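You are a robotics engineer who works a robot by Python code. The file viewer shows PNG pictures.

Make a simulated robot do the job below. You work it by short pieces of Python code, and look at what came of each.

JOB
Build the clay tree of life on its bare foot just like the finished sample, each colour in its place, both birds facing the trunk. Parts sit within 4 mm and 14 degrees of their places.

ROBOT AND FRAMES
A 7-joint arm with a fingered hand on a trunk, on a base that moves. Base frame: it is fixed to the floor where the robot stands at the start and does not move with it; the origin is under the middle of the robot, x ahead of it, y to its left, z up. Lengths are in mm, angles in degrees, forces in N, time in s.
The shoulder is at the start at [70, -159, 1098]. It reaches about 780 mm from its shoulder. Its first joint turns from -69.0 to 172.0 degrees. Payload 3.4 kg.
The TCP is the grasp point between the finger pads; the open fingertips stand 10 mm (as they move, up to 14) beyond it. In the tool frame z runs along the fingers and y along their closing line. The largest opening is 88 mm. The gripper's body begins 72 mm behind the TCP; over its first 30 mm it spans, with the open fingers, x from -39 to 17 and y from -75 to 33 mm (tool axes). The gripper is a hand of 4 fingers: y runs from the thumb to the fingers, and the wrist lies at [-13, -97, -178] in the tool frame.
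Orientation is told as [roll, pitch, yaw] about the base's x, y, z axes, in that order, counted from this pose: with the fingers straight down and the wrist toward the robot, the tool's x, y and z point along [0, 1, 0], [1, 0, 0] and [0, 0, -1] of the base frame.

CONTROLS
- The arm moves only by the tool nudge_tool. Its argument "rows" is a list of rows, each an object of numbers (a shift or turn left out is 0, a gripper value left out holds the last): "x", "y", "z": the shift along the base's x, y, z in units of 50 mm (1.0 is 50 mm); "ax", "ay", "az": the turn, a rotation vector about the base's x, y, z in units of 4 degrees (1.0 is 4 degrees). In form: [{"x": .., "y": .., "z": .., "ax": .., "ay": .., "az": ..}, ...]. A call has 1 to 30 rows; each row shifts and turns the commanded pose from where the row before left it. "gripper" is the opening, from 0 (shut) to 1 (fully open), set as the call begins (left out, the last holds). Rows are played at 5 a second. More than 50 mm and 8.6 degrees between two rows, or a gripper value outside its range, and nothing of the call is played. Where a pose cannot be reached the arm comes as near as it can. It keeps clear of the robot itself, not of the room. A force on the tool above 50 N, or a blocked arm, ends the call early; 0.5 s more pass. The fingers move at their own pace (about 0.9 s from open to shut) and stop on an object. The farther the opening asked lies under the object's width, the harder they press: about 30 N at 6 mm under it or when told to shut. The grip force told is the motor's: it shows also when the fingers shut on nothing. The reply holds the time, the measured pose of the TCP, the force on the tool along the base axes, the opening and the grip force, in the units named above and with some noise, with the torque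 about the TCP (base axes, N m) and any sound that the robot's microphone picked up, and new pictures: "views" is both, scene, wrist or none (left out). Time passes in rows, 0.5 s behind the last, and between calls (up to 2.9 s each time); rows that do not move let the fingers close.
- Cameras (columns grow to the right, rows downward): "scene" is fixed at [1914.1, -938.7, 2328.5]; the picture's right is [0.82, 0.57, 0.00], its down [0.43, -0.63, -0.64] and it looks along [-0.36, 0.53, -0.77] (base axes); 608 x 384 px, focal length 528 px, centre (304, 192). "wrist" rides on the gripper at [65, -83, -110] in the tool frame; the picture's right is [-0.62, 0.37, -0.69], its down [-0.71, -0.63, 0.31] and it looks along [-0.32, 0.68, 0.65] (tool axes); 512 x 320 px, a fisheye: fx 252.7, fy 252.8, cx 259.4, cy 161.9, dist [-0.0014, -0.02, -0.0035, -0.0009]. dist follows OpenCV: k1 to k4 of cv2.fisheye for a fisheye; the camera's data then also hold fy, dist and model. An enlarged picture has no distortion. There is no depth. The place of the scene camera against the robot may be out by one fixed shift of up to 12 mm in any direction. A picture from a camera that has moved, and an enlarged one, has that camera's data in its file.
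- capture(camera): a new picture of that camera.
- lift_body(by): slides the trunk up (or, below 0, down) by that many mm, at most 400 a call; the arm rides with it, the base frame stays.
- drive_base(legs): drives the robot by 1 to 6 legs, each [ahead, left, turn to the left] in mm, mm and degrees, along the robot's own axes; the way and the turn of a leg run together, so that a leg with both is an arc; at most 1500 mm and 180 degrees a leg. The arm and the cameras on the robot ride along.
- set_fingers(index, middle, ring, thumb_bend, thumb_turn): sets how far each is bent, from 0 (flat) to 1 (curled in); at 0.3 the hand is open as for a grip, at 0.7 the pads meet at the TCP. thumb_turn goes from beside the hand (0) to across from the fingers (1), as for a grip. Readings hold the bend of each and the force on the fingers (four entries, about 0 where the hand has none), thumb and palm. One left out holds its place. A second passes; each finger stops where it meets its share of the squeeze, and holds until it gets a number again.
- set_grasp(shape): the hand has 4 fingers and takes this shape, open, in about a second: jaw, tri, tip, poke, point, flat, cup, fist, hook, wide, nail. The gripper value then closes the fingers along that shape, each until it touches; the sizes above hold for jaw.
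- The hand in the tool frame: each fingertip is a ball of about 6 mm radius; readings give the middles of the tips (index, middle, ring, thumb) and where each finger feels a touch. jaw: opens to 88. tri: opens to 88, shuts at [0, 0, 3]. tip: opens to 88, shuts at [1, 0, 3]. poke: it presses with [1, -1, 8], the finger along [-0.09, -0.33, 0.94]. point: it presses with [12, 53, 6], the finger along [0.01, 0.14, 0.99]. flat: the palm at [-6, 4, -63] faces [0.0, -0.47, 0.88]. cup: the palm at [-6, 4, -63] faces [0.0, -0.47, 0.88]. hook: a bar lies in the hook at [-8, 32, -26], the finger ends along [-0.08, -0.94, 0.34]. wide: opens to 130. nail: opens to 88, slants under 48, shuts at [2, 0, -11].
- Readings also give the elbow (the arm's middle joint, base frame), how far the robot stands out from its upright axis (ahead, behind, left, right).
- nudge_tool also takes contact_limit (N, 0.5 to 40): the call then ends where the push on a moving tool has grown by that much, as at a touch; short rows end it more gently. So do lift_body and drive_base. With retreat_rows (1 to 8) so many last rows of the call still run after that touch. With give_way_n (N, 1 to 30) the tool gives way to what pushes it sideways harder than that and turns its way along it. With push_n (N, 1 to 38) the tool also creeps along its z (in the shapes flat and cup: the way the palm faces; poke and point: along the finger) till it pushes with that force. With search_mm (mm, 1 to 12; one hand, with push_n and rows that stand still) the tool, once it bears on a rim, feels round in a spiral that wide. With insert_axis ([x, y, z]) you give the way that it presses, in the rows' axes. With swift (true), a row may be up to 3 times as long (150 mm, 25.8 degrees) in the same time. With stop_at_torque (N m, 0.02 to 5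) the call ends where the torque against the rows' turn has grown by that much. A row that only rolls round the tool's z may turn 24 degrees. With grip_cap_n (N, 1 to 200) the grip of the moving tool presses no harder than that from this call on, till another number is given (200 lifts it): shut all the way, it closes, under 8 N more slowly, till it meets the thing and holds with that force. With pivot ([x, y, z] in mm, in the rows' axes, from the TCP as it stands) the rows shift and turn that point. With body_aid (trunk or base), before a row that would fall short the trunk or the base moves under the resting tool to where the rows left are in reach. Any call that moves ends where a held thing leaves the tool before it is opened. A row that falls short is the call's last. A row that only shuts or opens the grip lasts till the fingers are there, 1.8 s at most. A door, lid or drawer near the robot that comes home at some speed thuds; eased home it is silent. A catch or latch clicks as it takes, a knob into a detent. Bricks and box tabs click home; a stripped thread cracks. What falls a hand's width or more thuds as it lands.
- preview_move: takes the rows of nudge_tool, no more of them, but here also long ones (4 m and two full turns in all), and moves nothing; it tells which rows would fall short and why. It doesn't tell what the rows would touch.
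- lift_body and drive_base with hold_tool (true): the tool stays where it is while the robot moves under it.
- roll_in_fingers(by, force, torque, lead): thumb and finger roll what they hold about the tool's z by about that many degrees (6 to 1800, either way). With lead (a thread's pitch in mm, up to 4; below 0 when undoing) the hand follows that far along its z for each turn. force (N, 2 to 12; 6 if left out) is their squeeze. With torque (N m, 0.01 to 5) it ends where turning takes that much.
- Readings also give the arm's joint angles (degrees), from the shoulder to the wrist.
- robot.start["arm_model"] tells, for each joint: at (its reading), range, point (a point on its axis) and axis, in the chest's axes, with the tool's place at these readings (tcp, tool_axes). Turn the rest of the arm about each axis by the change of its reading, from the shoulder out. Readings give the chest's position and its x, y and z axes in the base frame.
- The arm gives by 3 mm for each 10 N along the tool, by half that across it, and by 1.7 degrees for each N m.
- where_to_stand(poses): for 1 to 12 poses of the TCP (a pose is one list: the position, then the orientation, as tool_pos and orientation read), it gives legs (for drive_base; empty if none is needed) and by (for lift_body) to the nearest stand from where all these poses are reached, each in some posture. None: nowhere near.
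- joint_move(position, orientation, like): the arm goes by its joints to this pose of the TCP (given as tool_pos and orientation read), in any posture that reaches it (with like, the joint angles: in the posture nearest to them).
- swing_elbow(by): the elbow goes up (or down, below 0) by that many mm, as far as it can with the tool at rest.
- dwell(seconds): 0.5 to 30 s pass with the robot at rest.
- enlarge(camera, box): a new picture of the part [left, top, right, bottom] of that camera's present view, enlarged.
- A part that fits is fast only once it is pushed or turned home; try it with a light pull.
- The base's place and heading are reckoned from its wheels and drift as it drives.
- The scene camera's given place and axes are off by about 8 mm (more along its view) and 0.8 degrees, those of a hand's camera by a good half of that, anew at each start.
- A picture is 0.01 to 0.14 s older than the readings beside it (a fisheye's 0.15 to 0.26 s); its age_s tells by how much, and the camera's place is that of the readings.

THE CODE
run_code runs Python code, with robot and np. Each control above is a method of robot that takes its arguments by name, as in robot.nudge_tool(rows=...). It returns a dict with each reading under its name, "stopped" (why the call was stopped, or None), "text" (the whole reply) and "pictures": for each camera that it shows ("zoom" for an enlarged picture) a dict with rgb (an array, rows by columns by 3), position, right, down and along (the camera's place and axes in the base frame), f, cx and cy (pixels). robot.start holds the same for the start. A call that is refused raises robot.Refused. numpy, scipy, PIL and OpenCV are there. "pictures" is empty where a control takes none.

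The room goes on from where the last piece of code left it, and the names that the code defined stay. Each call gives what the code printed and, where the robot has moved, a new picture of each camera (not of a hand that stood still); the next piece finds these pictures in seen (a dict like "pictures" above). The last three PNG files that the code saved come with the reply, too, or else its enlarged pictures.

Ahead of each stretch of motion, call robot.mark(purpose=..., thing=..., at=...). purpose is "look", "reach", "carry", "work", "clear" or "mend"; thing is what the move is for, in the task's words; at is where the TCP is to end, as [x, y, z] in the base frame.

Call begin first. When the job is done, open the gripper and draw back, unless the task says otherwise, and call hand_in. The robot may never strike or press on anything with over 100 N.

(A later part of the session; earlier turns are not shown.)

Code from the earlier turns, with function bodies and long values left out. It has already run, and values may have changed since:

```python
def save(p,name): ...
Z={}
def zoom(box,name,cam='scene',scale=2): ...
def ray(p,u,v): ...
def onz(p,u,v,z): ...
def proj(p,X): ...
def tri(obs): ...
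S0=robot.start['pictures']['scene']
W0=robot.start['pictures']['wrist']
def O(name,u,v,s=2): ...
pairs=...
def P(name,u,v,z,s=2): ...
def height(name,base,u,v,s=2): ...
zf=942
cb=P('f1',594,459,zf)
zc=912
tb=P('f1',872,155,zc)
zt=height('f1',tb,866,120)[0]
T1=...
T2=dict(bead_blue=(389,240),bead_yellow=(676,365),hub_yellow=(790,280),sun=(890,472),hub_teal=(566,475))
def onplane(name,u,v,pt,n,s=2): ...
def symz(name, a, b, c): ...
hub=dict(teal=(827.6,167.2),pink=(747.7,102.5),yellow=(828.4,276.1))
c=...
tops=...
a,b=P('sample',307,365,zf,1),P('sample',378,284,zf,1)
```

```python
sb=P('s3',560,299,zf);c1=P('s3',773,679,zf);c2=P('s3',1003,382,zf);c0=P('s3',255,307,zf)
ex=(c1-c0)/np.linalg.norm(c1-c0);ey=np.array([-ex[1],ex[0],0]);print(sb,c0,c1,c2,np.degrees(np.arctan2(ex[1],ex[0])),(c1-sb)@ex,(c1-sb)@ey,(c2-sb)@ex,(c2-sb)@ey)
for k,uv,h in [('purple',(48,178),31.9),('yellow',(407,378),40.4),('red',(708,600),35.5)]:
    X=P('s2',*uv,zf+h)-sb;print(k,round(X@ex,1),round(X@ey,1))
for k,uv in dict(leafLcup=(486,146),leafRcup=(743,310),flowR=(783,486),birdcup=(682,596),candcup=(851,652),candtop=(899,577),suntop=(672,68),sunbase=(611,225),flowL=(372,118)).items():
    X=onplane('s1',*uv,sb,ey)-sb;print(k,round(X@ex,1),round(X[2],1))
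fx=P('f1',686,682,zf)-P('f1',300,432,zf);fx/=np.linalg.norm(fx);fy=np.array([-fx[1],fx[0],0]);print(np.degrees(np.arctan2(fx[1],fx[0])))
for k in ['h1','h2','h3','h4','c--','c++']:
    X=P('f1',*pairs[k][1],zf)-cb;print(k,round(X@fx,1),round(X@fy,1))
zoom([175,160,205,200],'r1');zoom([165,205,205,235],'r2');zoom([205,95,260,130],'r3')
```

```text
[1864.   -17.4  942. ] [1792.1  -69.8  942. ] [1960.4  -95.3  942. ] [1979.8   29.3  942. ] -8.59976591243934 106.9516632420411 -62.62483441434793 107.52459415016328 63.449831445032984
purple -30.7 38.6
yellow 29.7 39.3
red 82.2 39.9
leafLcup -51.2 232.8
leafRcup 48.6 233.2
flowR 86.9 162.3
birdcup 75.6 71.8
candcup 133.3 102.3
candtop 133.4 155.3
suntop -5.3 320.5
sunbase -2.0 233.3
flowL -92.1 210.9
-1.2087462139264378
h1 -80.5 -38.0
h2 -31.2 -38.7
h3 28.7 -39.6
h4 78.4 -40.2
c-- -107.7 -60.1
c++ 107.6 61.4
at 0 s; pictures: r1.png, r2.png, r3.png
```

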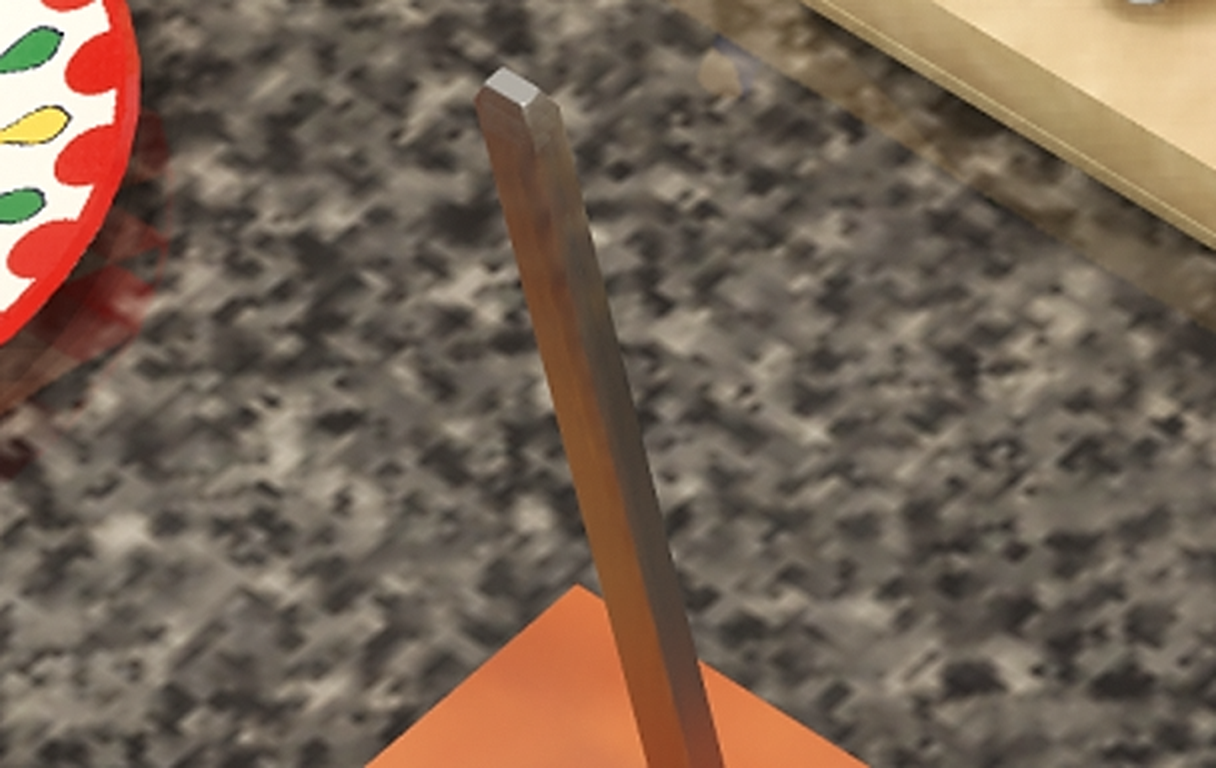

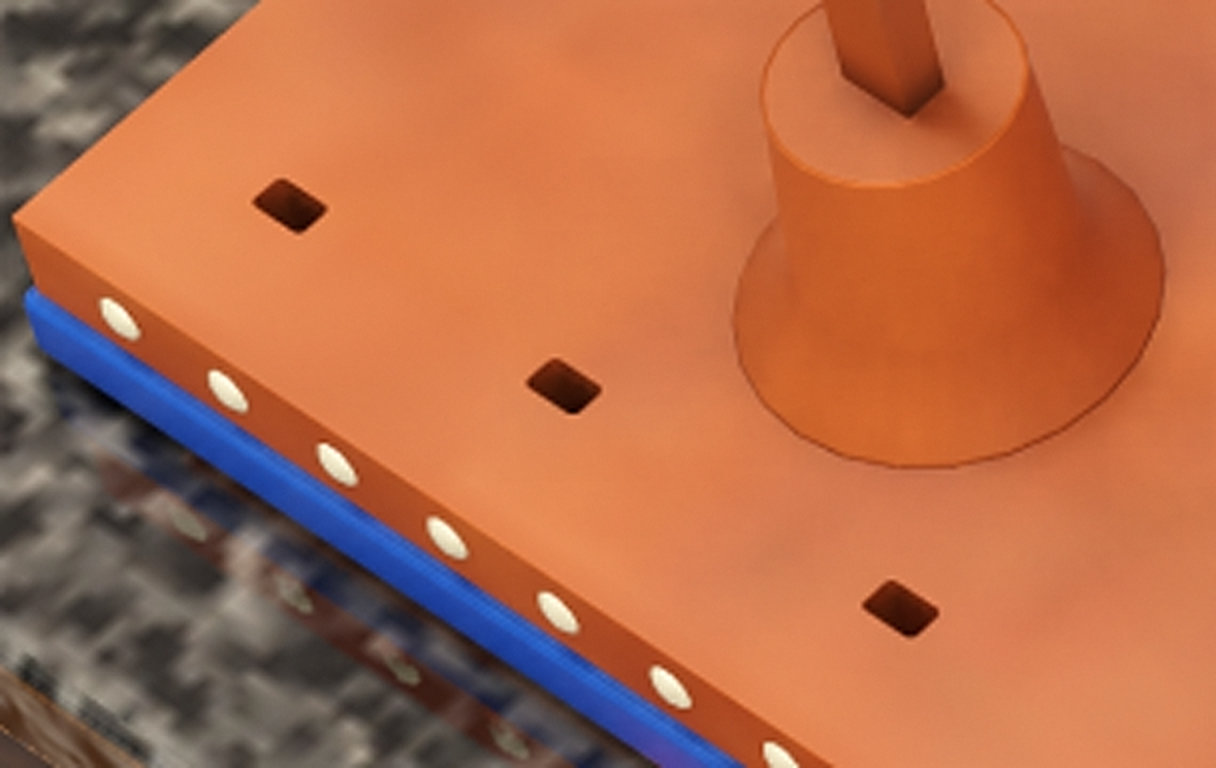

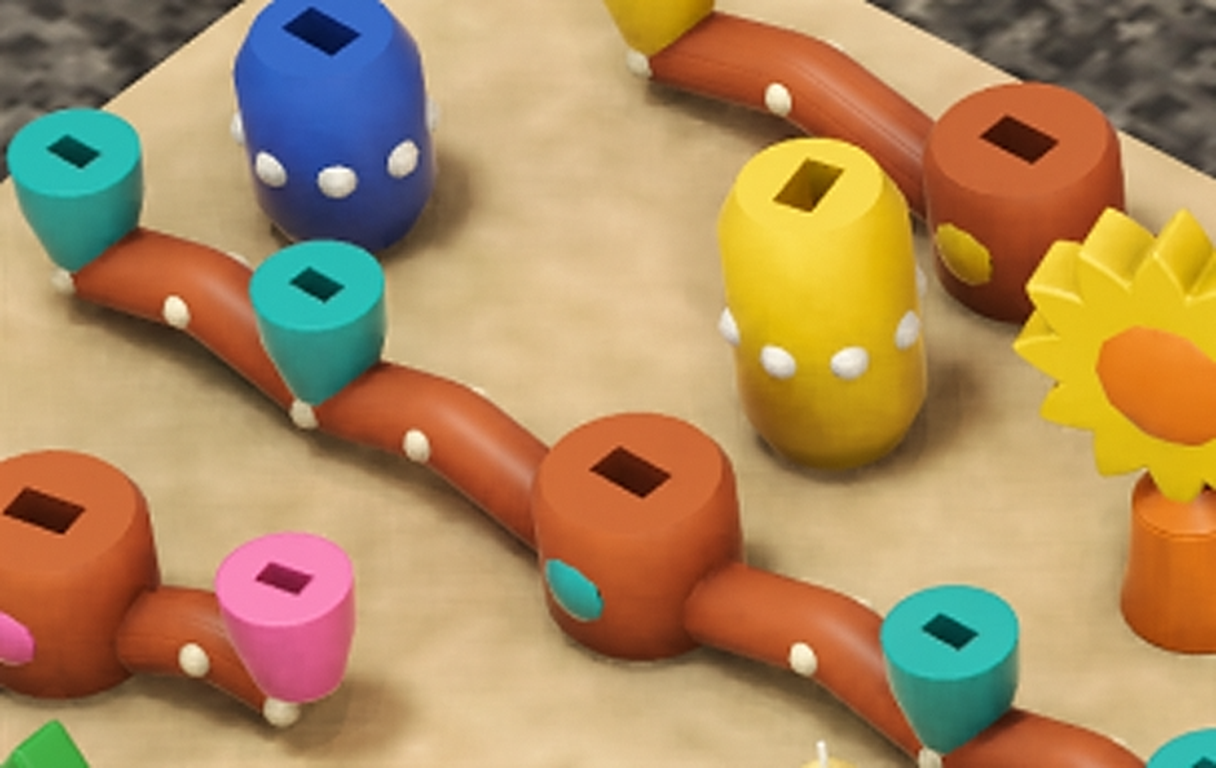

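```python
from scipy.spatial.transform import Rotation as Rot
from scipy.optimize import least_squares
AM=robot.start['arm_model']
q0=np.array(AM['at']);JP=np.array(AM['point']);JA=np.array(AM['axis']);JA/=np.linalg.norm(JA,axis=1)[:,None]
RNG=np.array(AM['range']);TCP0=np.array(AM['tcp']);TA0=np.array(AM['tool_axes']).T
R0=np.array([[0,1,0],[1,0,0],[0,0,-1.]]).T
def rotm(a,t):
    K=np.array([[0,-a[2],a[1]],[a[2],0,-a[0]],[-a[1],a[0],0]]);return np.eye(3)+np.sin(t)*K+(1-np.cos(t))*K@K
def fk(q,full=False):
    R=np.eye(3);t=np.zeros(3);pts=[];ax=[]
    for i in range(7):
        pts.append(R@JP[i]+t);ax.append(R@JA[i])
        Ri=rotm(JA[i],np.radians(q[i]-q0[i]));t=R@(JP[i]-Ri@JP[i])+t;R=R@Ri
    if full: return R@TCP0+t,R@TA0,np.array(pts),np.array(ax)
    return R@TCP0+t,R@TA0
def Rz(a): return Rot.from_euler('z',a,degrees=True).as_matrix()
def Rof(o): return Rot.from_euler('xyz',o,degrees=True).as_matrix()@R0
def oof(R): return Rot.from_matrix(R@R0.T).as_euler('xyz',degrees=True)
def Rg(yaw,tilt=0): # tilt>0: tool +x side up, hand leans to tool -x side
    return Rof([tilt,0,yaw])
print(Rg(-90,35).round(2))
def ik(p,R,q,it=60,nullgain=0.0):
    q=np.array(q,float)
    for _ in range(it):
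        x,Rc,pts,ax=fk(q,True)
        e=np.r_[(p-x)/200,Rot.from_matrix(R@Rc.T).as_rotvec()]
        J=np.vstack([np.cross(ax,x-pts).T/200,ax.T])
        Ji=J.T@np.linalg.inv(J@J.T+1e-3*np.eye(6))
        dq=Ji@e
        if nullgain:
            mid=RNG.mean(1);h=(RNG[:,1]-RNG[:,0])/2;g=-((q-mid)/h)**5
            dq+=(np.eye(7)-np.linalg.pinv(J)@J)@g*nullgain
        n=np.abs(dq).max()
        if n>0.3:dq*=0.3/n
        q=np.clip(q+np.degrees(dq),RNG[:,0],RNG[:,1])
        if not nullgain and np.linalg.norm(e)<1e-4:break
    x,Rc=fk(q)
    return q,np.linalg.norm(p-x)+200*np.linalg.norm(Rot.from_matrix(R@Rc.T).as_rotvec())
keys={'hubY':([828,276,952],Rg(-92,35)),'hubT':([828,167,952],Rg(-93,35)),'hubP':([748,102,952],Rg(-82,35)),'beadB':([713,220,962],Rg(-90,35)),'beadY':([824,225,975],Rg(0,35)),
'sun':([908,224,995],Rg(-90,20)),'flP':([691,-10,965],Rg(-90,0)),'flV':([961,38,965],Rg(-90,10)),'birdB':([798,-14,955],Rg(0,0)),'birdR':([854,43,955],Rg(0,0)),'birdR2':([854,43,955],Rg(-180,0)),
'rodtop':([1027,-262,1225],Rg(-91,35)),'rodlow':([1027,-262,1005],Rg(-91,35)),'candE':([1161,-265,1085],Rg(-91,25)),'cupE':([1161,-265,1035],Rg(-91,25)),'birdE':([1102,-264,1040],Rg(-91,20)),'birdE2':([1102,-264,1040],Rg(89,-20)),'h4':([1105,-304,960],Rg(-91,20)),'h4b':([1105,-304,960],Rg(0,10)),'suntop':([1027,-262,1265],Rg(-91,20))}
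def evalstand(bx,by,h,zc,verbose=False):
    Rb=Rz(h);c=np.array([bx,by,zc]);out={}
    for k,(p,R) in keys.items():
        best=None
        for s in [q0,[90,60,0,90,0,0,0],[120,60,-60,90,60,-30,-60]]:
            q,e=ik(Rb.T@(np.array(p)-c),Rb.T@R,s,80,0.2)
            m=np.minimum(q-RNG[:,0],RNG[:,1]-q).min()
            el=Rb@fk(q,True)[2][3]+c
            sc=m-e*5
            if best is None or sc>best[0]:best=(sc,q,e,el)
        out[k]=best
        if verbose:print(k,round(best[0]),best[1].round(0),round(best[2],1),best[3].round(0))
    return out
evalstand(340,-100,60,1170,True);
```

```text
[[ 0.8  0.   0.6]
 [ 0.  -1.   0. ]
 [ 0.6  0.  -0.8]]
hubY 16 [103.   6.  30.  50. 112.  99.  11.] 0.0 [ 662.  116. 1212.]
hubT 28 [122.  18.  21.  89. 113.  87.  26.] 0.0 [ 698.   55. 1289.]
hubP 23 [132.  19.  22. 121. 106.  81.  42.] 0.0 [ 689.   28. 1332.]
beadB 20 [119.   7.  34.  89. 119.  95.  36.] 0.0 [ 655.   95. 1285.]
beadY 20 [146.  25.  -3. 124.  29.  36.  14.] 0.0 [ 696.  -35. 1366.]
sun 10 [104. -13. -52.  48.  15. -85. 139.] 0.0 [ 612.  140. 1219.]
flP 8 [155.  48.   8. 136. 118.  83.  17.] 0.0 [ 741. -129. 1332.]
flV 18 [109.  -5. -56.  78.  19. -62. 112.] 0.0 [ 647.  115. 1249.]
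birdB -225 [134. -22. -45. 144. 143. -31. -95.] 45.0 [ 538.  104. 1341.]
birdR 13 [146.   1. -31. 131.  26.  13.  10.] 0.0 [ 614.   25. 1389.]
birdR2 23 [ 131.   72.   29.   80.  -43.  -92. -125.] 0.0 [ 783. -170. 1217.]
rodtop 35 [ 125.   12. -102.   88.   47.  -45.   62.] 0.0 [ 694.   26. 1328.]
rodlow 42 [112.  19. -74. 101.  68. -16.  54.] 0.0 [ 731.   32. 1261.]
candE 22 [111.  52. -79.  24.  25. -63.  93.] 0.0 [ 788. -115. 1220.]
cupE 28 [102.  50. -77.  30.  32. -57.  93.] 0.0 [ 790. -100. 1199.]
birdE 58 [108.  35. -82.  60.  38. -50.  78.] 0.0 [ 771.  -33. 1234.]
birdE2 -85 [ 156.   81.  -42.   10.   18.  -85. -120.] 18.6 [ 768. -232. 1186.]
h4 54 [ 97.  43. -74.  56.  44. -43.  78.] 0.0 [ 786.  -61. 1185.]
h4b 44 [120.  65. -75.  46.  88. -53. -57.] 0.0 [ 783. -176. 1212.]
suntop 35 [ 135.   21. -101.   64.   26.  -67.   68.] 0.0 [ 706.  -29. 1352.]
at 0 s; pictures: none, as the robot has not moved
```

```python
SH=JP[1];WR=JP[5];WT=TA0.T@(WR-TCP0)
_q4=np.linspace(2,144,300)
_w=np.array([rotm(JA[3],np.radians(a-q0[3]))@(WR-JP[3])+JP[3]-SH for a in _q4]);_d=np.linalg.norm(_w,axis=1)
print(WT,_d.max(),_q4[_d.argmax()],_d.min())
im=_d.argmax()
def wrap(a): return (a+180)%360-180
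def dec3(R,a1,a2,a3):
    # R=rot(a1,t1)rot(a2,t2)rot(a3,t3)
    c=a1@R@a3;A=a1@a3-(a1@a2)*(a2@a3);B=a1@np.cross(a2,a3);C=c-(a1@a2)*(a2@a3)
    r=np.hypot(A,B);ph=np.arctan2(B,A);dl=np.arccos(np.clip(C/r,-1,1));out=[]
    def ang(ax,u,v):
        u=u-ax*(ax@u);v=v-ax*(ax@v);return np.arctan2(ax@np.cross(u,v),u@v)
    for t2 in (ph+dl,ph-dl):
        R2=rotm(a2,t2);t1=ang(a1,R2@a3,R@a3);t3=-ang(a3,R2.T@a1,R.T@a1)
        out.append(np.degrees([t1,t2,t3]))
    return out
def frame(a,b):
    a=a/np.linalg.norm(a);b=b-a*(a@b);b/=np.linalg.norm(b);return np.array([a,b,np.cross(a,b)]).T
def aik(p,R,psi):
    w=p+R@WT-SH;d=np.linalg.norm(w)
    if d>_d.max() or d<_d.min():return []
    q4=np.interp(-d,-_d[im:],_q4[im:]);R4=rotm(JA[3],np.radians(q4-q0[3]));w0=R4@(WR-JP[3])+JP[3]-SH
    n=w/d;e=rotm(n,np.radians(psi))@np.array([0,0,1.])
    Rs=frame(w,e)@frame(w0,JP[3]-SH).T;res=[]
    for s in dec3(Rs,*JA[:3]):
        for t in dec3(R4.T@Rs.T@R@TA0.T,*JA[4:]):
            q=np.r_[wrap(s+q0[:3]),q4,wrap(t+q0[4:])]
            if q[0]<-120:q[0]+=360
            res.append((q,SH+Rs@(JP[3]-SH)))
    return res
def margin(q):
    m=np.minimum(q-RNG[:,0],RNG[:,1]-q);m[3]=min(q[3]-15,(144-q[3])*2);return m.min()
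def bestpost(p,R,st,fam=-1,psis=range(-60,91,10)):
    Rb=Rz(st[2]);c=np.array([st[0],st[1],st[3]]);best=(-99,None,None,None);ok=[]
    for psi in psis:
        for q,el in aik(Rb.T@(np.array(p)-c),Rb.T@R,psi):
            if fam and np.sign(q[5])!=fam:continue
            m=margin(q)
            if m>5:ok.append(psi)
            if m>best[0]:best=(m,q,psi,Rb@el+c)
    return best,ok
q,el=aik(TCP0,TA0,0)[0];print(q,fk(q)[0])
keys.update({'hubY+':([828,276,952],Rg(88,35)),'hubT+':([828,167,952],Rg(87,35)),'hubP+':([748,102,952],Rg(98,35)),'flP+':([691,-10,965],Rg(90,0)),'flV+':([961,38,965],Rg(90,0)),'sun+':([908,224,995],Rg(90,0)),'leaf':([800,45,965],Rg(-90,0)),'leaf+':([800,45,965],Rg(90,0)),'frP':([694,50,955],Rg(0,0)),'flE':([1114,-264,1130],Rg(-91,20))})
stands=[(375,0,0,1170),(325,50,30,1170),(335,-100,60,1170),(335,0,60,1170),(310,-100,90,1170),(310,-200,90,1170),(415,-335,90,1170)]
print(stands)
for k,(p,R) in keys.items():
    print(k.ljust(8),[ (round(b[0][0]),b[0][2]) for b in [bestpost(p,R,st,0) for st in stands]])
```

```text
[ -12.5  -97.  -177.9] 574.8448732769992 11.498327759197325 231.40111820540525
[  -9.7  166.6  126.7   96.7 -140.8   50.5  104.3] [ 391.3 -459.4   -5.3]
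[(375, 0, 0, 1170), (325, 50, 30, 1170), (335, -100, 60, 1170), (335, 0, 60, 1170), (310, -100, 90, 1170), (310, -200, 90, 1170), (415, -335, 90, 1170)]
hubY     [(-99, None), (17, 40), (21, 10), (32, 20), (36, 10), (8, -60), (-99, None)]
hubT     [(-2, 80), (28, 30), (33, 20), (35, 20), (31, 0), (37, 10), (16, 0)]
hubP     [(8, 60), (28, 30), (35, 20), (6, -10), (20, -30), (32, -10), (30, 10)]
beadB    [(-14, 90), (20, 40), (22, 20), (31, 30), (31, 10), (31, 10), (-99, None)]
beadY    [(33, 90), (38, 50), (43, 80), (14, -20), (32, -40), (42, 80), (46, 70)]
sun      [(-99, None), (24, 30), (23, 10), (33, 20), (41, -50), (-99, None), (-99, None)]
flP      [(24, 50), (11, -10), (17, -10), (-99, None), (5, -60), (25, -20), (26, 50)]
flV      [(11, 70), (41, 20), (38, 20), (39, -20), (56, -60), (45, -50), (34, -40)]
birdB    [(26, 30), (4, -30), (-99, None), (-99, None), (2, -60), (12, -60), (19, -20)]
birdR    [(43, 70), (34, 80), (26, 90), (12, -50), (30, -60), (34, -40), (27, -20)]
birdR2   [(15, 40), (24, 40), (30, 40), (22, -40), (22, 40), (18, -30), (28, 20)]
rodtop   [(34, 50), (31, -40), (35, -60), (37, -60), (17, -60), (28, -60), (32, -60)]
rodlow   [(49, 40), (40, -30), (44, -50), (57, -60), (40, -60), (51, -60), (44, -50)]
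candE    [(-99, None), (-99, None), (-99, None), (-99, None), (-99, None), (-99, None), (48, -60)]
cupE     [(-99, None), (-99, None), (7, -60), (-99, None), (-99, None), (-99, None), (50, -60)]
birdE    [(-99, None), (-99, None), (43, -60), (33, -60), (-99, None), (17, -60), (52, -60)]
birdE2   [(-99, None), (-99, None), (-99, None), (-99, None), (-99, None), (-99, None), (25, -50)]
h4       [(-99, None), (-99, None), (38, -60), (20, -60), (-99, None), (3, -60), (59, -60)]
h4b      [(-99, None), (-99, None), (28, -60), (-99, None), (-99, None), (-99, None), (48, -60)]
suntop   [(7, -60), (16, -60), (36, -60), (30, -60), (13, -60), (16, -60), (34, -60)]
hubY+    [(-99, None), (42, 40), (43, 0), (58, 70), (47, 70), (17, -60), (-99, None)]
hubT+    [(24, 90), (52, 50), (59, 70), (51, 80), (33, 50), (48, 70), (56, 80)]
hubP+    [(42, 90), (50, 60), (37, -20), (39, 70), (27, -30), (33, -20), (52, 80)]
flP+     [(15, 10), (7, -40), (-99, None), (-99, None), (8, -60), (3, -60), (-99, None)]
flV+     [(37, 70), (51, 60), (49, 90), (40, 80), (29, -40), (38, -40), (46, -40)]
sun+     [(14, 90), (59, 70), (63, 80), (58, 90), (42, -40), (46, -40), (45, -30)]
leaf     [(17, 50), (32, 30), (26, 40), (23, -20), (38, -40), (39, -30), (26, -30)]
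leaf+    [(61, 80), (25, -10), (35, 80), (35, -40), (30, -40), (37, -40), (35, 80)]
frP      [(8, 10), (-99, None), (-99, None), (-99, None), (-99, None), (-99, None), (29, 50)]
flE      [(-99, None), (-99, None), (28, -60), (11, -60), (-99, None), (-99, None), (43, -60)]
at 0 s; pictures: none, as the robot has not moved
```

```python
print('stove leg',P('rb2',793,540,0),'cab',P('rb',683,168,0),P('rb',30,612,0),P('rb',466,308,0))
# column edges: intersect with plane y=-120
for nm,uv in [('rb2',(207,543)),('rb2',(288,487)),('rb2',(133,487)),('rb',(250,560)),('rb',(222,553))]:
    print(nm,uv,onplane(nm,*uv,[0,-120,0],np.array([0,1.,0])),onplane(nm,*uv,[0,-100,0],np.array([0,1.,0])))
print('chest bottom',onplane('rb2',368,430,[0,-50,0],np.array([0,1.,0])),onplane('rb2',447,385,[0,50,0],np.array([0,1.,0])),'shoulder',onplane('rb2',182,372,[0,-159,0],np.array([0,1.,0])))
print('base front',[P('f0',*uv,z) for uv in [(412,535),(360,562)] for z in (150,200,250)])
keys2={'hubY':([828,276,952],Rg(62,35)),'hubT':([828,167,952],Rg(62,35)),'hubP':([748,102,952],Rg(70,35)),'rodtop':([1027,-262,1225],Rg(62,35)),'rodlow':([1027,-262,1005],Rg(62,35)),
'rodtop90':([1027,-262,1225],Rg(90,35)),'rodtop0':([1027,-262,1225],Rg(0,35)),'rodlow0':([1027,-262,1050],Rg(0,35)),'rodtop-30':([1027,-262,1225],Rg(-30,35)),'beadY60':([824,225,975],Rg(60,35)),'beadY90':([824,225,975],Rg(90,35)),'beadB':([713,220,962],Rg(30,35)),
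'sun':([908,224,995],Rg(90,0)),'suntop':([1027,-262,1265],Rg(90,0)),'leafE':([1077,-263,1215],Rg(90,0)),'flE':([1114,-264,1140],Rg(90,0)),'flE-15':([1114,-264,1140],Rg(90,-15)),'birdE':([1102,-264,1040],Rg(90,0)),'birdE-15':([1102,-264,1040],Rg(90,-15)),'birdR0':([854,43,955],Rg(0,-15)),
'birdB0':([798,-14,955],Rg(0,0)),'birdW':([952,-261,1040],Rg(-90,0)),'flP':([691,-10,965],Rg(90,0)),'flP20':([691,-10,965],Rg(90,25)),'flP-':([691,-10,965],Rg(-90,0)),'flW':([940,-261,1140],Rg(90,0)),'flW-':([940,-261,1140],Rg(-90,0)),
'candE':([1161,-265,1085],Rg(0,0)),'h1':([946,-299,960],Rg(0,20)),'h4':([1105,-304,960],Rg(45,20)),'frP':([694,50,955],Rg(0,15)),'frP45':([694,50,955],Rg(60,15)),'frY':([744,-12,955],Rg(30,15))}
stands=[(405,-345,90,1190),(405,-345,90,1120),(385,-345,80,1190),(405,-400,90,1190)]
for k,(p,R) in keys2.items():
    print(k.ljust(9),[ (round(b[0][0]),b[0][2],(min(b[1]),max(b[1])) if b[1] else None) for b in [bestpost(p,R,st,0,range(-90,91,10)) for st in stands]],bestpost(p,R,stands[0],0)[0][1])
```

```text
stove leg [-444.2  736.9    0. ] cab [-370.  1445.6    0. ] [-496.3 -350.6    0. ] [-438.2  756.9    0. ]
rb2 (207, 543) [ -58.5 -120.   789.8] [-106.7 -100.   752.2]
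rb2 (288, 487) [ 130.7 -120.   939.6] [  87.1 -100.   905.7]
rb2 (133, 487) [-146.1 -120.   810.5] [-196.5 -100.   773.4]
rb (250, 560) [ -29.3 -120.   240. ] [ -76.7 -100.   189. ]
rb (222, 553) [-125.2 -120.   195.7] [-175.  -100.   143.6]
chest bottom [152.7 -50.  960.3] [113.5  50.  924.5] shoulder [ 133.8 -159.  1077.2]
base front [array([ 232.5, -103.2,  150. ]), array([ 271.1, -122.4,  200. ]), array([ 309.7, -141.6,  250. ]), array([ 217. , -149.3,  150. ]), array([ 256. , -167.4,  200. ]), array([ 294.9, -185.6,  250. ])]
hubY      [(41, -40, (-90, 90)), (46, -20, (-90, 90)), (23, -90, (-90, 90)), (-99, None, None)] [102.   19.  -44.   56.2 -73.1  54.  127.1]
hubT      [(47, -20, (-90, 70)), (39, -30, (-90, 90)), (64, 70, (-90, 90)), (59, 70, (-90, 90))] [123.1  26.2 -38.5  87.7 -78.2  52.2  99.4]
hubP      [(45, 80, (-90, 90)), (42, 80, (-90, 90)), (60, 80, (-80, 80)), (41, -20, (-90, 90))] [ 92.1 102.   69.5 110.9 -84.  -24.6  32.7]
rodtop    [(14, 50, (-10, 90)), (-99, None, None), (15, 50, (-10, 90)), (20, 80, (-20, 90))] [  41.8  130.9   96.8   36.8    2.4 -100.8  -42.1]
rodlow    [(30, 0, (-60, 90)), (24, 0, (-50, 90)), (35, 20, (-60, 90)), (32, -10, (-60, 90))] [ 29.5 116.1  57.8  54.1  44.4 -84.8 -78.6]
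rodtop90  [(-99, None, None), (-99, None, None), (-99, None, None), (-99, None, None)] None
rodtop0   [(23, -50, (-90, -30)), (17, -50, (-80, -30)), (29, -50, (-90, -20)), (28, -60, (-90, -30))] [ 146.6   31.3 -123.5   98.   -85.4   82.2  134.3]
rodlow0   [(32, -60, (-90, -20)), (30, -60, (-90, -30)), (40, -50, (-90, -20)), (37, -60, (-90, -20))] [ 126.9   47.1 -100.5  108.4  119.4  -82.6  -65.6]
rodtop-30 [(30, -50, (-90, -20)), (24, -50, (-90, -20)), (34, -70, (-90, -20)), (34, -60, (-90, -20))] [ 139.8   17.1 -116.4  111.4   90.7  -55.1  -23. ]
beadY60   [(63, 80, (-90, 90)), (53, 90, (-90, 90)), (52, 40, (-90, 90)), (45, -20, (-90, 90))] [ 85.2  79.8  81.2  77.6 -72.5 -28.7  29.5]
beadY90   [(26, -70, (-90, 90)), (30, -40, (-90, 90)), (-99, None, None), (-99, None, None)] [ 93.   24.6 -60.4  41.3 -67.2  84.8 120.6]
beadB     [(60, 80, (-40, 90)), (55, 80, (-30, 90)), (67, 70, (-30, 90)), (67, 70, (-40, 90))] [ 91.   73.9  72.2 108.4  33.8  55.4 -49.4]
sun       [(37, -90, (-90, 90)), (36, -80, (-90, 90)), (15, -90, (-90, 90)), (-99, None, None)] [101.8  18.  -65.6  52.1 -79.4  63.4 102.2]
suntop    [(14, 90, (-30, 90)), (-99, None, None), (16, 60, (-30, 70)), (14, 80, (-40, 90))] [ 52.4 133.5 131.2  47.5 137.7 100.9 117.5]
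leafE     [(9, -20, (-40, 90)), (-99, None, None), (-99, None, None), (17, -10, (-50, 90))] [   6.6  122.4   60.    24.2 -123.6  105.6   85.2]
flE       [(-99, None, None), (-99, None, None), (-99, None, None), (-99, None, None)] None
flE-15    [(23, -40, (-90, 90)), (20, -30, (-80, 90)), (28, 70, (-90, 90)), (23, 90, (-90, 90))] [ -15.9  124.    61.    51.7 -101.8   89.2   57. ]
birdE     [(23, -30, (-90, 90)), (15, -40, (-80, 90)), (16, -60, (-90, 90)), (27, -30, (-90, 90))] [  -3.6  109.3   61.8   37.7 -114.3   90.1   67.7]
birdE-15  [(29, -50, (-90, 90)), (24, -50, (-80, 90)), (31, -40, (-90, 90)), (32, -50, (-90, 90))] [-35.3 118.5  72.6  64.7 -88.9  86.2  43.3]
birdR0    [(36, -10, (-60, 90)), (26, -10, (-50, 80)), (40, 40, (-50, 90)), (40, 0, (-80, 90))] [134.   13.4 -26.  101.3 128.   38.2 -78.4]
birdB0    [(25, -10, (-40, 90)), (16, -20, (-30, 80)), (25, -10, (-30, 90)), (29, -10, (-40, 90))] [145.5   7.5 -27.8 130.7  85.   23.1 -23.9]
birdW     [(43, -50, (-90, 60)), (42, -80, (-90, 60)), (38, -40, (-90, 60)), (41, -50, (-90, 60))] [126.7  20.9 -81.9 104.8  16.6 -53.6  87.7]
flP       [(-99, None, None), (-99, None, None), (9, -30, (-30, 90)), (16, -20, (-40, 90))] None
flP20     [(23, -40, (-70, 90)), (19, -30, (-70, 90)), (34, 80, (-60, 90)), (39, 80, (-70, 90))] [127.    2.8 -53.3 132.7 -77.2  78.8  58. ]
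flP-      [(29, 40, (-40, 80)), (19, 50, (-30, 70)), (28, 40, (-30, 80)), (27, 40, (-40, 70))] [141.   44.5   9.3 107.8 135.3  81.7  19. ]
flW       [(18, -40, (-50, -30)), (11, -40, (-40, -30)), (20, -40, (-60, 90)), (22, -40, (-60, -20))] [ 152.4   31.7 -114.2   97.9 -112.8   96.6   44.6]
flW-      [(39, -80, (-90, -20)), (36, -70, (-90, -20)), (31, -90, (-90, 50)), (34, -80, (-90, 50))] [125.8  13.3 -96.8 102.5  20.3 -67.7  74.9]
candE     [(44, -70, (-90, 90)), (33, -70, (-90, 90)), (48, -80, (-90, 90)), (49, -70, (-90, 90))] [ 129.1   51.  -101.4   67.6   82.3  -50.1  -38.4]
h1        [(36, -60, (-90, -10)), (32, -60, (-90, -30)), (37, -60, (-90, -10)), (30, -80, (-90, -20))] [121.   47.2 -88.2 126.1 -52.3  76.1  87.9]
h4        [(30, -50, (-90, 90)), (33, -30, (-90, 90)), (28, -60, (-90, 90)), (38, -40, (-90, 90))] [-12.6  97.9  52.6  44.9 -85.2  82.8  97.9]
frP       [(20, 0, (-20, 90)), (17, 70, (-20, 80)), (34, 40, (-10, 90)), (37, 50, (-20, 90))] [145.5   4.3  -6.1 133.8  77.8  35.7   6.1]
frP45     [(12, -30, (-40, 90)), (9, -30, (-30, 90)), (25, -10, (-30, 80)), (28, -10, (-40, 90))] [135.8  -7.1 -36.1 137.8 -42.1  47.6  65.9]
frY       [(-99, None, None), (-99, None, None), (6, -30, (-30, 90)), (14, -30, (-40, 90))] None
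at 0 s; pictures: none, as the robot has not moved
```

```python
ROD=[1027,-262]
def opts(pk,pl,L): return [((pk,Rg(a,t)),(pl,Rg(b,t)),(a,b,t)) for a,b,t in L]
top=[1027,-262,1228]
jobs={
'hubY':opts([828,276,952],top,[(-60,-60,35),(60,60,35),(-90,-90,35)]),
'hubT':opts([828,167,952],top,[(-60,-60,35),(60,60,35),(-90,-90,35)]),
'hubP':opts([748,102,952],top,[(-50,-60,35),(70,60,35),(-80,-90,35)]),
'beadY':opts([824,225,975],top,[(30,-60,35),(45,-45,35),(60,-30,35),(0,-90,35)]),
'beadB':opts([713,220,962],top,[(-60,-60,35),(-30,-30,35),(0,0,35)]),
'sun':opts([908,224,995],[1027,-262,1275],[(-90,-90,0),(-90,-90,20),(90,90,0),(90,90,-20)]),
'leafE':opts([851,-17,965],[1077,-263,1225],[(-90,-90,0),(-90,-90,10),(90,90,0)]),
'leafW':opts([800,45,965],[977,-261,1225],[(-90,-90,0),(-90,-90,10),(90,90,0)]),
'flE':opts([961,38,965],[1114,-264,1150],[(-90,-90,0),(-90,-90,10),(90,90,-15)]),
'flW':opts([691,-10,965],[940,-261,1150],[(-90,-90,0),(-90,-90,10),(90,90,20)]),
'birdB':opts([798,-14,955],[952,-261,1050],[(0,-90,0),(0,-90,-10),(180,90,0)]),
'birdR':opts([854,43,955],[1102,-264,1050],[(0,90,0),(0,90,-15),(180,-90,0)]),
'candE':opts([973,108,975],[1161,-265,1100],[(0,0,0),(-30,-30,20)]),
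'h4':opts([958,-21,955],[1105,-304,965],[(0,0,15)]),
'h3':opts([694,50,955],[1055,-303,965],[(0,0,15),(-45,-45,15)]),
'h2':opts([744,-12,955],[995,-301,965],[(0,0,15),(-45,-45,15)]),
}
stands=[(340,-150,60,1190),(340,-200,60,1190),(340,-250,60,1190),(325,-150,45,1190),(362,-320,70,1190),(385,-340,80,1190),(405,-345,90,1190)]
print(stands)
ps=range(-90,91,15)
for k,L in jobs.items():
    for a,b,o in L:
        print(k.ljust(6),str(o).ljust(16),[ '%d/%d'%(bestpost(*a,st,0,ps)[0][0],bestpost(*b,st,0,ps)[0][0]) for st in stands])
```

```text
[(340, -150, 60, 1190), (340, -200, 60, 1190), (340, -250, 60, 1190), (325, -150, 45, 1190), (362, -320, 70, 1190), (385, -340, 80, 1190), (405, -345, 90, 1190)]
hubY   (-60, -60, 35)   ['29/34', '24/30', '-99/23', '17/20', '-99/24', '-99/31', '-99/32']
hubY   (60, 60, 35)     ['61/-99', '47/-99', '27/-99', '40/-99', '11/-99', '29/16', '43/15']
hubY   (-90, -90, 35)   ['-99/32', '-99/26', '-99/22', '-99/24', '-99/23', '-99/30', '-99/36']
hubT   (-60, -60, 35)   ['39/34', '36/30', '30/23', '29/20', '32/24', '35/31', '41/32']
hubT   (60, 60, 35)     ['68/-99', '72/-99', '63/-99', '67/-99', '59/-99', '66/16', '43/15']
hubT   (-90, -90, 35)   ['28/32', '23/26', '-99/22', '17/24', '-99/23', '-99/30', '12/36']
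hubP   (-50, -60, 35)   ['32/34', '37/30', '32/23', '28/20', '35/24', '36/31', '39/32']
hubP   (70, 60, 35)     ['36/-99', '56/-99', '71/-99', '72/-99', '71/-99', '43/16', '45/15']
hubP   (-80, -90, 35)   ['33/32', '29/26', '26/22', '22/24', '22/23', '29/30', '32/36']
beadY  (30, -60, 35)    ['63/34', '70/30', '71/23', '70/20', '65/24', '71/31', '58/32']
beadY  (45, -45, 35)    ['65/37', '69/32', '63/28', '70/26', '57/29', '63/32', '59/31']
beadY  (60, -30, 35)    ['70/39', '63/38', '50/32', '58/30', '44/31', '53/34', '62/27']
beadY  (0, -90, 35)     ['50/32', '56/26', '60/22', '57/24', '59/23', '56/30', '48/36']
beadB  (-60, -60, 35)   ['25/34', '20/30', '19/23', '17/20', '16/24', '21/31', '29/32']
beadB  (-30, -30, 35)   ['33/39', '33/38', '32/32', '28/30', '34/31', '35/34', '41/27']
beadB  (0, 0, 35)       ['34/24', '48/27', '46/29', '46/33', '46/30', '52/28', '46/20']
sun    (-90, -90, 0)    ['-99/14', '-99/11', '-99/-99', '-99/-99', '-99/8', '-99/15', '-99/20']
sun    (-90, -90, 20)   ['-99/39', '-99/34', '-99/31', '-99/30', '-99/32', '-99/37', '-99/35']
sun    (90, 90, 0)      ['53/-99', '38/-99', '12/-99', '29/-99', '-99/7', '19/15', '37/12']
sun    (90, 90, -20)    ['62/16', '59/15', '43/18', '53/1', '34/17', '44/16', '55/12']
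leafE  (-90, -90, 0)    ['30/-99', '31/-99', '27/-99', '30/-99', '28/-99', '27/10', '34/19']
leafE  (-90, -90, 10)   ['29/20', '34/17', '30/8', '34/-99', '27/22', '29/30', '27/34']
leafE  (90, 90, 0)      ['37/-99', '45/-99', '33/-99', '33/-99', '39/-99', '39/-99', '35/-99']
leafW  (-90, -90, 0)    ['33/37', '29/33', '23/30', '28/30', '22/28', '22/30', '28/33']
leafW  (-90, -90, 10)   ['35/34', '31/31', '26/26', '31/25', '22/28', '24/31', '28/36']
leafW  (90, 90, 0)      ['43/13', '29/14', '42/12', '50/13', '37/15', '41/14', '37/5']
flE    (-90, -90, 0)    ['35/-99', '18/-99', '-99/-99', '-99/-99', '-99/-99', '-99/-99', '17/15']
flE    (-90, -90, 10)   ['34/-99', '31/-99', '-99/-99', '25/-99', '-99/9', '11/29', '31/38']
flE    (90, 90, -15)    ['38/-99', '39/-99', '61/-99', '66/-99', '55/17', '41/26', '43/22']
flW    (-90, -90, 0)    ['29/33', '31/27', '27/26', '31/26', '25/25', '27/31', '30/38']
flW    (-90, -90, 10)   ['28/28', '32/22', '31/23', '36/22', '27/22', '26/26', '28/36']
flW    (90, 90, 20)     ['15/8', '23/15', '26/17', '24/7', '30/22', '27/17', '17/6']
birdB  (0, -90, 0)      ['5/38', '19/33', '36/35', '26/31', '34/33', '24/36', '26/42']
birdB  (0, -90, -10)    ['14/43', '30/38', '34/38', '34/36', '35/36', '27/42', '26/46']
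birdB  (180, 90, 0)     ['27/26', '35/28', '38/32', '36/30', '40/25', '33/24', '33/23']
birdR  (0, 90, 0)       ['32/-99', '36/-99', '41/-99', '45/-99', '39/-99', '36/14', '32/22']
birdR  (0, 90, -15)     ['31/-99', '39/-99', '41/16', '43/-99', '43/37', '37/32', '32/26']
birdR  (180, -90, 0)    ['30/-99', '29/-99', '23/-99', '24/-99', '23/-1', '29/26', '34/36']
candE  (0, 0, 0)        ['45/10', '50/19', '48/22', '54/-99', '41/37', '49/46', '43/41']
candE  (-30, -30, 20)   ['45/32', '46/37', '53/39', '54/18', '48/50', '48/50', '42/44']
h4     (0, 0, 15)       ['43/38', '34/46', '43/51', '57/32', '37/51', '42/56', '38/50']
h3     (0, 0, 15)       ['-99/51', '2/53', '22/55', '4/56', '37/56', '31/55', '20/50']
h3     (-45, -45, 15)   ['14/56', '35/51', '34/46', '32/47', '37/47', '39/51', '34/52']
h2     (0, 0, 15)       ['-99/45', '-99/48', '7/48', '-99/50', '18/49', '10/50', '0/48']
h2     (-45, -45, 15)   ['-99/46', '18/44', '33/38', '21/41', '35/39', '31/43', '26/40']
at 0 s; pictures: none, as the robot has not moved
```

```python
LOG=[]
def st(r):
    LOG.append({k:v for k,v in r.items() if k not in('pictures','text')})
    print('stop:',r['stopped'],'| t',r['time_s'],'pos',r['tool_pos'],'ori',r['orientation'],'F',r['wrist_force'],'open',r['opening'],'grip',r['grip_force'])
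    print('   q',r['joint angles'],'elbow',r['elbow'],'base',r['robot x, y, heading'],'chest',r['chest position'])
    global cur; cur=r
    return r
robot.mark(purpose='reach',thing='parts on the tray',at=[868,52,1182])
r=st(robot.lift_body(by=90))
r=st(robot.drive_base(legs=[[53*0.7,-584*0.7,63]]))
print(r['text'])
```

```text
stop: None | t 1.7 pos [391.2, -462.9, 1180.3] ori [0.2, 0.1, 0.0] F [0.4, -0.5, 0.3] open 87.4 grip 0.1
   q [168.9, 12.5, -54.4, 96.6, 41.7, -51.6, -77.1] elbow [137.3, -243.0, 1445.3] base [-1.4, 0.6, -0.1] chest [0.3, -1.7, 1188.4]
stop: None | t 5.2 pos [822.9, -193.4, 1181.2] ori [0.1, 0.0, 61.1] F [-1.4, 1.3, -0.5] open 87.4 grip 0.1
   q [168.9, 12.4, -54.4, 96.5, 41.6, -51.7, -77.1] elbow [506.6, -306.6, 1448.6] base [223.9, -311.5, 61.2] chest [229.6, -312.0, 1187.6]
time_s: 5.2
tool_pos: [822.9, -193.4, 1181.2]
orientation: [0.1, 0.0, 61.1]
wrist_force: [-1.4, 1.3, -0.5]
torque: [0.0, 0.02, 0.0]
opening: 87.4
grip_force: 0.1
shape: jaw
bend: [0.3, 0.3, 0.3, 0.3, 0.97]
finger forces: [0.0, 0.0, 0.0, 0.0, 0.0, 0.1]
fingertips: [[4.3, 49.2, 1.7], [-9.0, 49.4, 3.1], [-23.0, 49.5, 0.8], [-0.3, -49.7, 1.8]]
joint angles: [168.9, 12.4, -54.4, 96.5, 41.6, -51.7, -77.1]
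elbow: [506.6, -306.6, 1448.6]
trunk travel left (down, up): [-810.0, 30.0]
robot x, y, heading: [223.9, -311.5, 61.2]
stands out: [455.0, 256.0, 254.0, 523.0]
chest position: [229.6, -312.0, 1187.6]
chest axes: [[0.4837, 0.8753, -0.0002], [-0.8753, 0.4837, 0.0019], [0.0018, -0.0008, 1.0]]
at 5 s; pictures: scene, wrist
```

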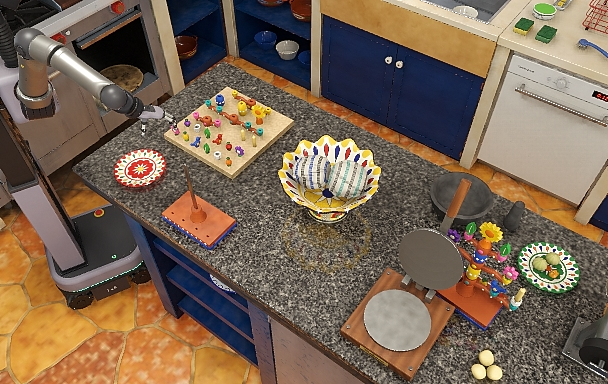

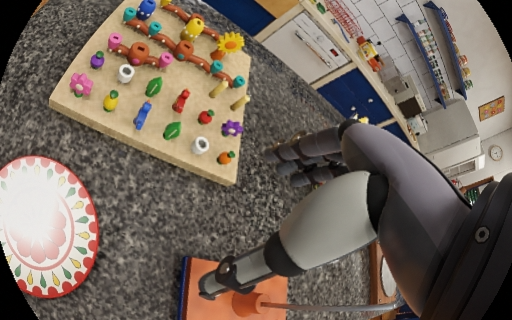

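```python
Z['wA']=seen['wrist']
zoom([70,0,250,180],'wA_tray',cam='wrist');zoom([110,85,200,145],'handA');zoom([10,150,200,330],'baseA')
print(Z['wA']['position'])
```

```text
[ 727.1 -232.7 1290.9]
at 5 s; pictures: wA_tray.png, handA.png, baseA.png
```

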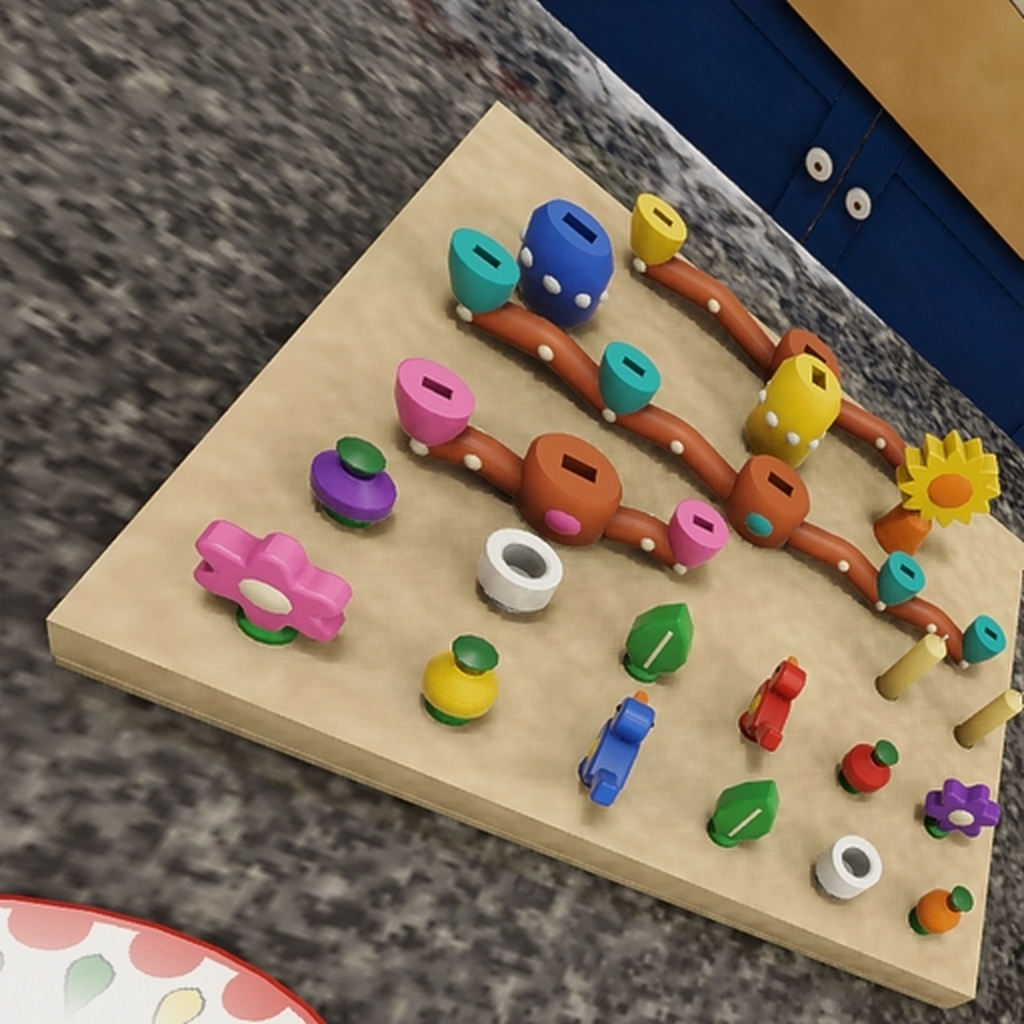

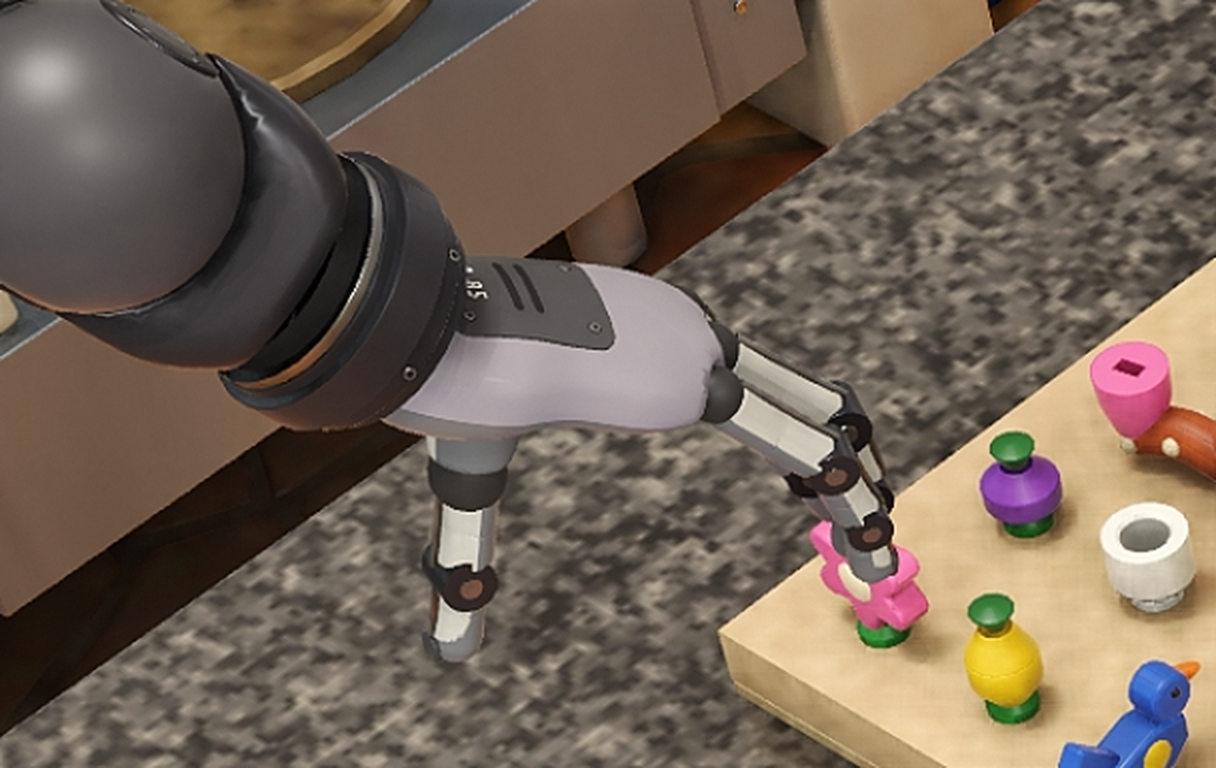

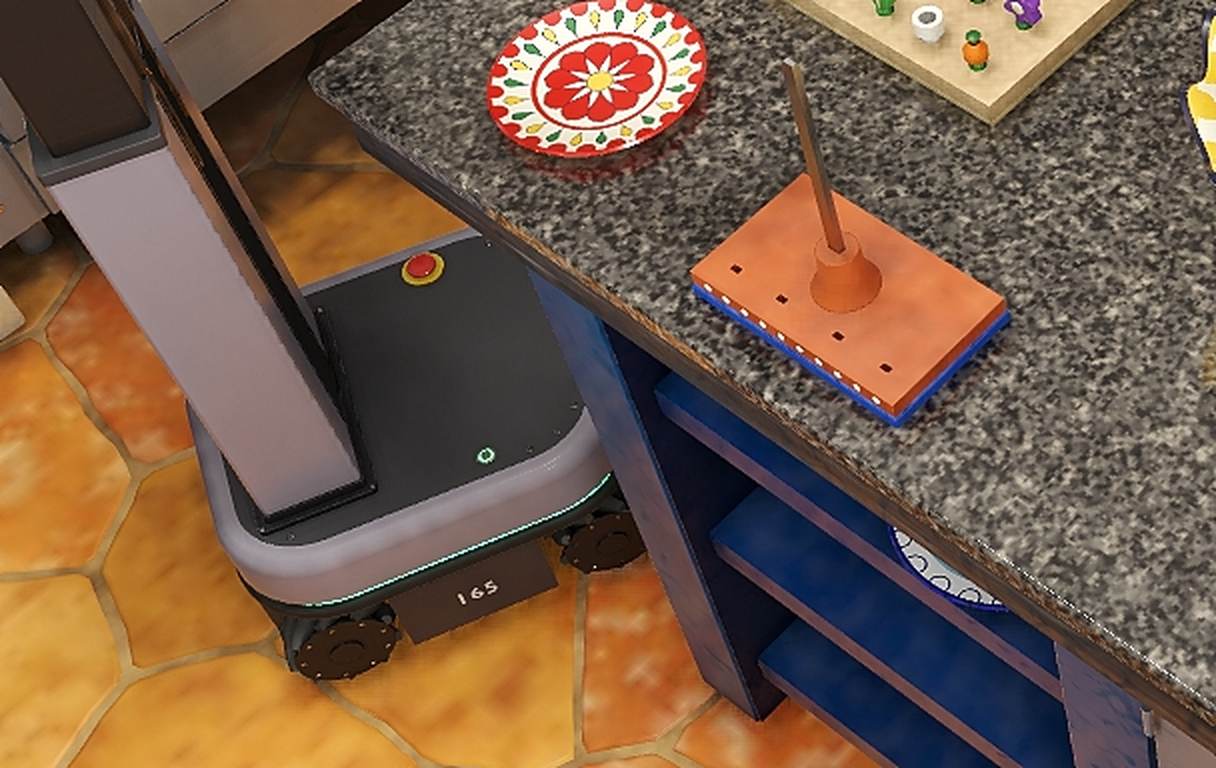

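```python
pr={'tealWW':((487,257),('t2',232,215)),'tealW':((635,370),('t2',373,293)),'tealH':((781,484),('t2',557,403)),'tealE':((907,572),('t2',741,495)),'tealEE':((989,634),('t2',895,581)),
'pinkW':((436,388),('t2',73,367)),'pinkH':((579,469),('t2',215,425)),'pinkE':((703,523),('t2',355,465)),'beadB':((581,227),('t2',376,146)),'beadY':((819,377),('t2',660,236)),'yelW':((662,217),('t2',569,91)),
'frP':((361,455),('t1',360,115)),'frY':((475,654),('t1',341,265)),'frR':((886,753),('t1',853,387)),'frO':((960,899),('t1',851,570)),'c1':((48,619),('t1',90,287)),'c2':((498,101),('t2',479,19)),'c3':((976,993),('f1',866,120))}
for k,(a,b) in pr.items(): print(k,*tri([O('wA_tray',*a),O(*b)]))
# scene bias from fingertips
R=Rof(cur['orientation']);tp=np.array(cur['tool_pos'])
for t in cur['fingertips']: print(proj(Z['handA'],tp+R@np.array(t))*2)
c=np.array([223.9,-311.5,0]);Rb=Rz(61.2)
for nm,uv,z in [('colFR',(362,480),220),('colRR',(262,517),220),('sleeveFR',(165,145),810),('sleeveRR',(45,185),810),('led',(310,606),170),('led',(610,478),170),('wheel',(345,680),0),('wheel',(603,572),0)]:
    print(nm,Rb.T@(P('baseA',*uv,z)-c))
print(P('baseA',312,75,912),P('baseA',758,720,0),P('baseA',722,695,0))
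```

```text
tealWW [687.9 180.5 964.7] [2.83, 2.83]
tealW [750.7 174.  967. ] [1.64, 1.64]
tealH [827.2 168.5 965.1] [1.52, 1.52]
tealE [903.5 161.5 971.3] [0.45, 0.45]
tealEE [964.  157.1 971.8] [0.07, 0.07]
pinkW [692.5 102.1 960.7] [1.76, 1.76]
pinkH [745.  106.6 959.9] [1.11, 1.11]
pinkE [796.6 111.7 966.5] [1.14, 1.14]
beadB [712.2 221.9 975.8] [3.52, 3.52]
beadY [825.3 223.7 991.6] [2.54, 2.54]
yelW [738.7 282.3 968.8] [3.37, 3.37]
frP [682.1  59.6 954.4] [0.74, 0.74]
frY [736.2  -6.5 965.6] [1.31, 1.31]
frR [907.2  40.  969.1] [1.42, 1.42]
frO [959.2 -24.3 972.1] [2.7, 2.7]
c1 [632.7 -27.3 915.9] [2.11, 2.11]
c2 [660.1 326.3 933.2] [3.79, 3.79]
c3 [998.7 -56.1 939.1] [2.06, 2.06]
[768.2 478.2]
[786.2 514.7]
[801.8 542.3]
[383.9 613. ]
colFR [ -50. -122.  220.]
colRR [-157.1 -120.9  220. ]
sleeveFR [ -44.6 -151.5  810. ]
sleeveRR [-146.3 -152.3  810. ]
led [-141.5 -219.4  170. ]
led [ 192.6 -205.9  170. ]
wheel [-156.8 -211.1    0. ]
wheel [ 143.8 -205.8    0. ]
[ 479.  -336.1  912. ] [ 755.6 -321.3    0. ] [ 700.6 -321.7    0. ]
at 5 s; pictures: none, as the robot has not moved
```

```python
r=st(robot.drive_base(legs=[[7,-184,29.5]]))
r=st(robot.set_grasp(shape='tri'))
print(r['text'])
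```

```text
stop: None | t 7.4 pos [869.9, 38.1, 1180.0] ori [0.2, 0.1, 89.6] F [-0.1, 0.1, 0.2] open 87.4 grip 0.1
   q [168.9, 12.4, -54.4, 96.5, 41.6, -51.7, -77.1] elbow [646.1, -216.3, 1447.9] base [404.0, -348.1, 89.5] chest [404.9, -349.0, 1186.8]
stop: None | t 8.3 pos [869.0, 38.3, 1180.7] ori [0.1, 0.1, 89.6] F [0.0, -0.4, -1.0] open 86.0 grip 0.1
   q [168.9, 12.4, -54.4, 96.6, 41.6, -51.7, -77.1] elbow [646.1, -216.3, 1447.9] base [404.1, -348.1, 89.5] chest [403.5, -349.2, 1187.6]
time_s: 8.3
tool_pos: [869.0, 38.3, 1180.7]
orientation: [0.1, 0.1, 89.6]
wrist_force: [0.0, -0.4, -1.0]
torque: [0.01, 0.03, -0.01]
opening: 86.0
grip_force: 0.1
shape: tri
bend: [0.31, 0.3, 0.92, 0.3, 0.97]
finger forces: [0.1, 0.1, 0.0, 0.0, 0.0, 0.1]
fingertips: [[7.0, 49.3, 1.9], [-7.0, 50.0, 2.8], [-21.7, -5.8, -42.1], [-0.3, -49.7, 1.8]]
joint angles: [168.9, 12.4, -54.4, 96.6, 41.6, -51.7, -77.1]
elbow: [646.1, -216.3, 1447.9]
trunk travel left (down, up): [-810.0, 30.0]
robot x, y, heading: [404.1, -348.1, 89.5]
stands out: [455.0, 245.0, 249.0, 523.0]
chest position: [403.5, -349.2, 1187.6]
chest axes: [[0.0096, 1.0, -0.0001], [-1.0, 0.0096, 0.0015], [0.0015, 0.0001, 1.0]]
at 8 s; pictures: scene, wrist
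```

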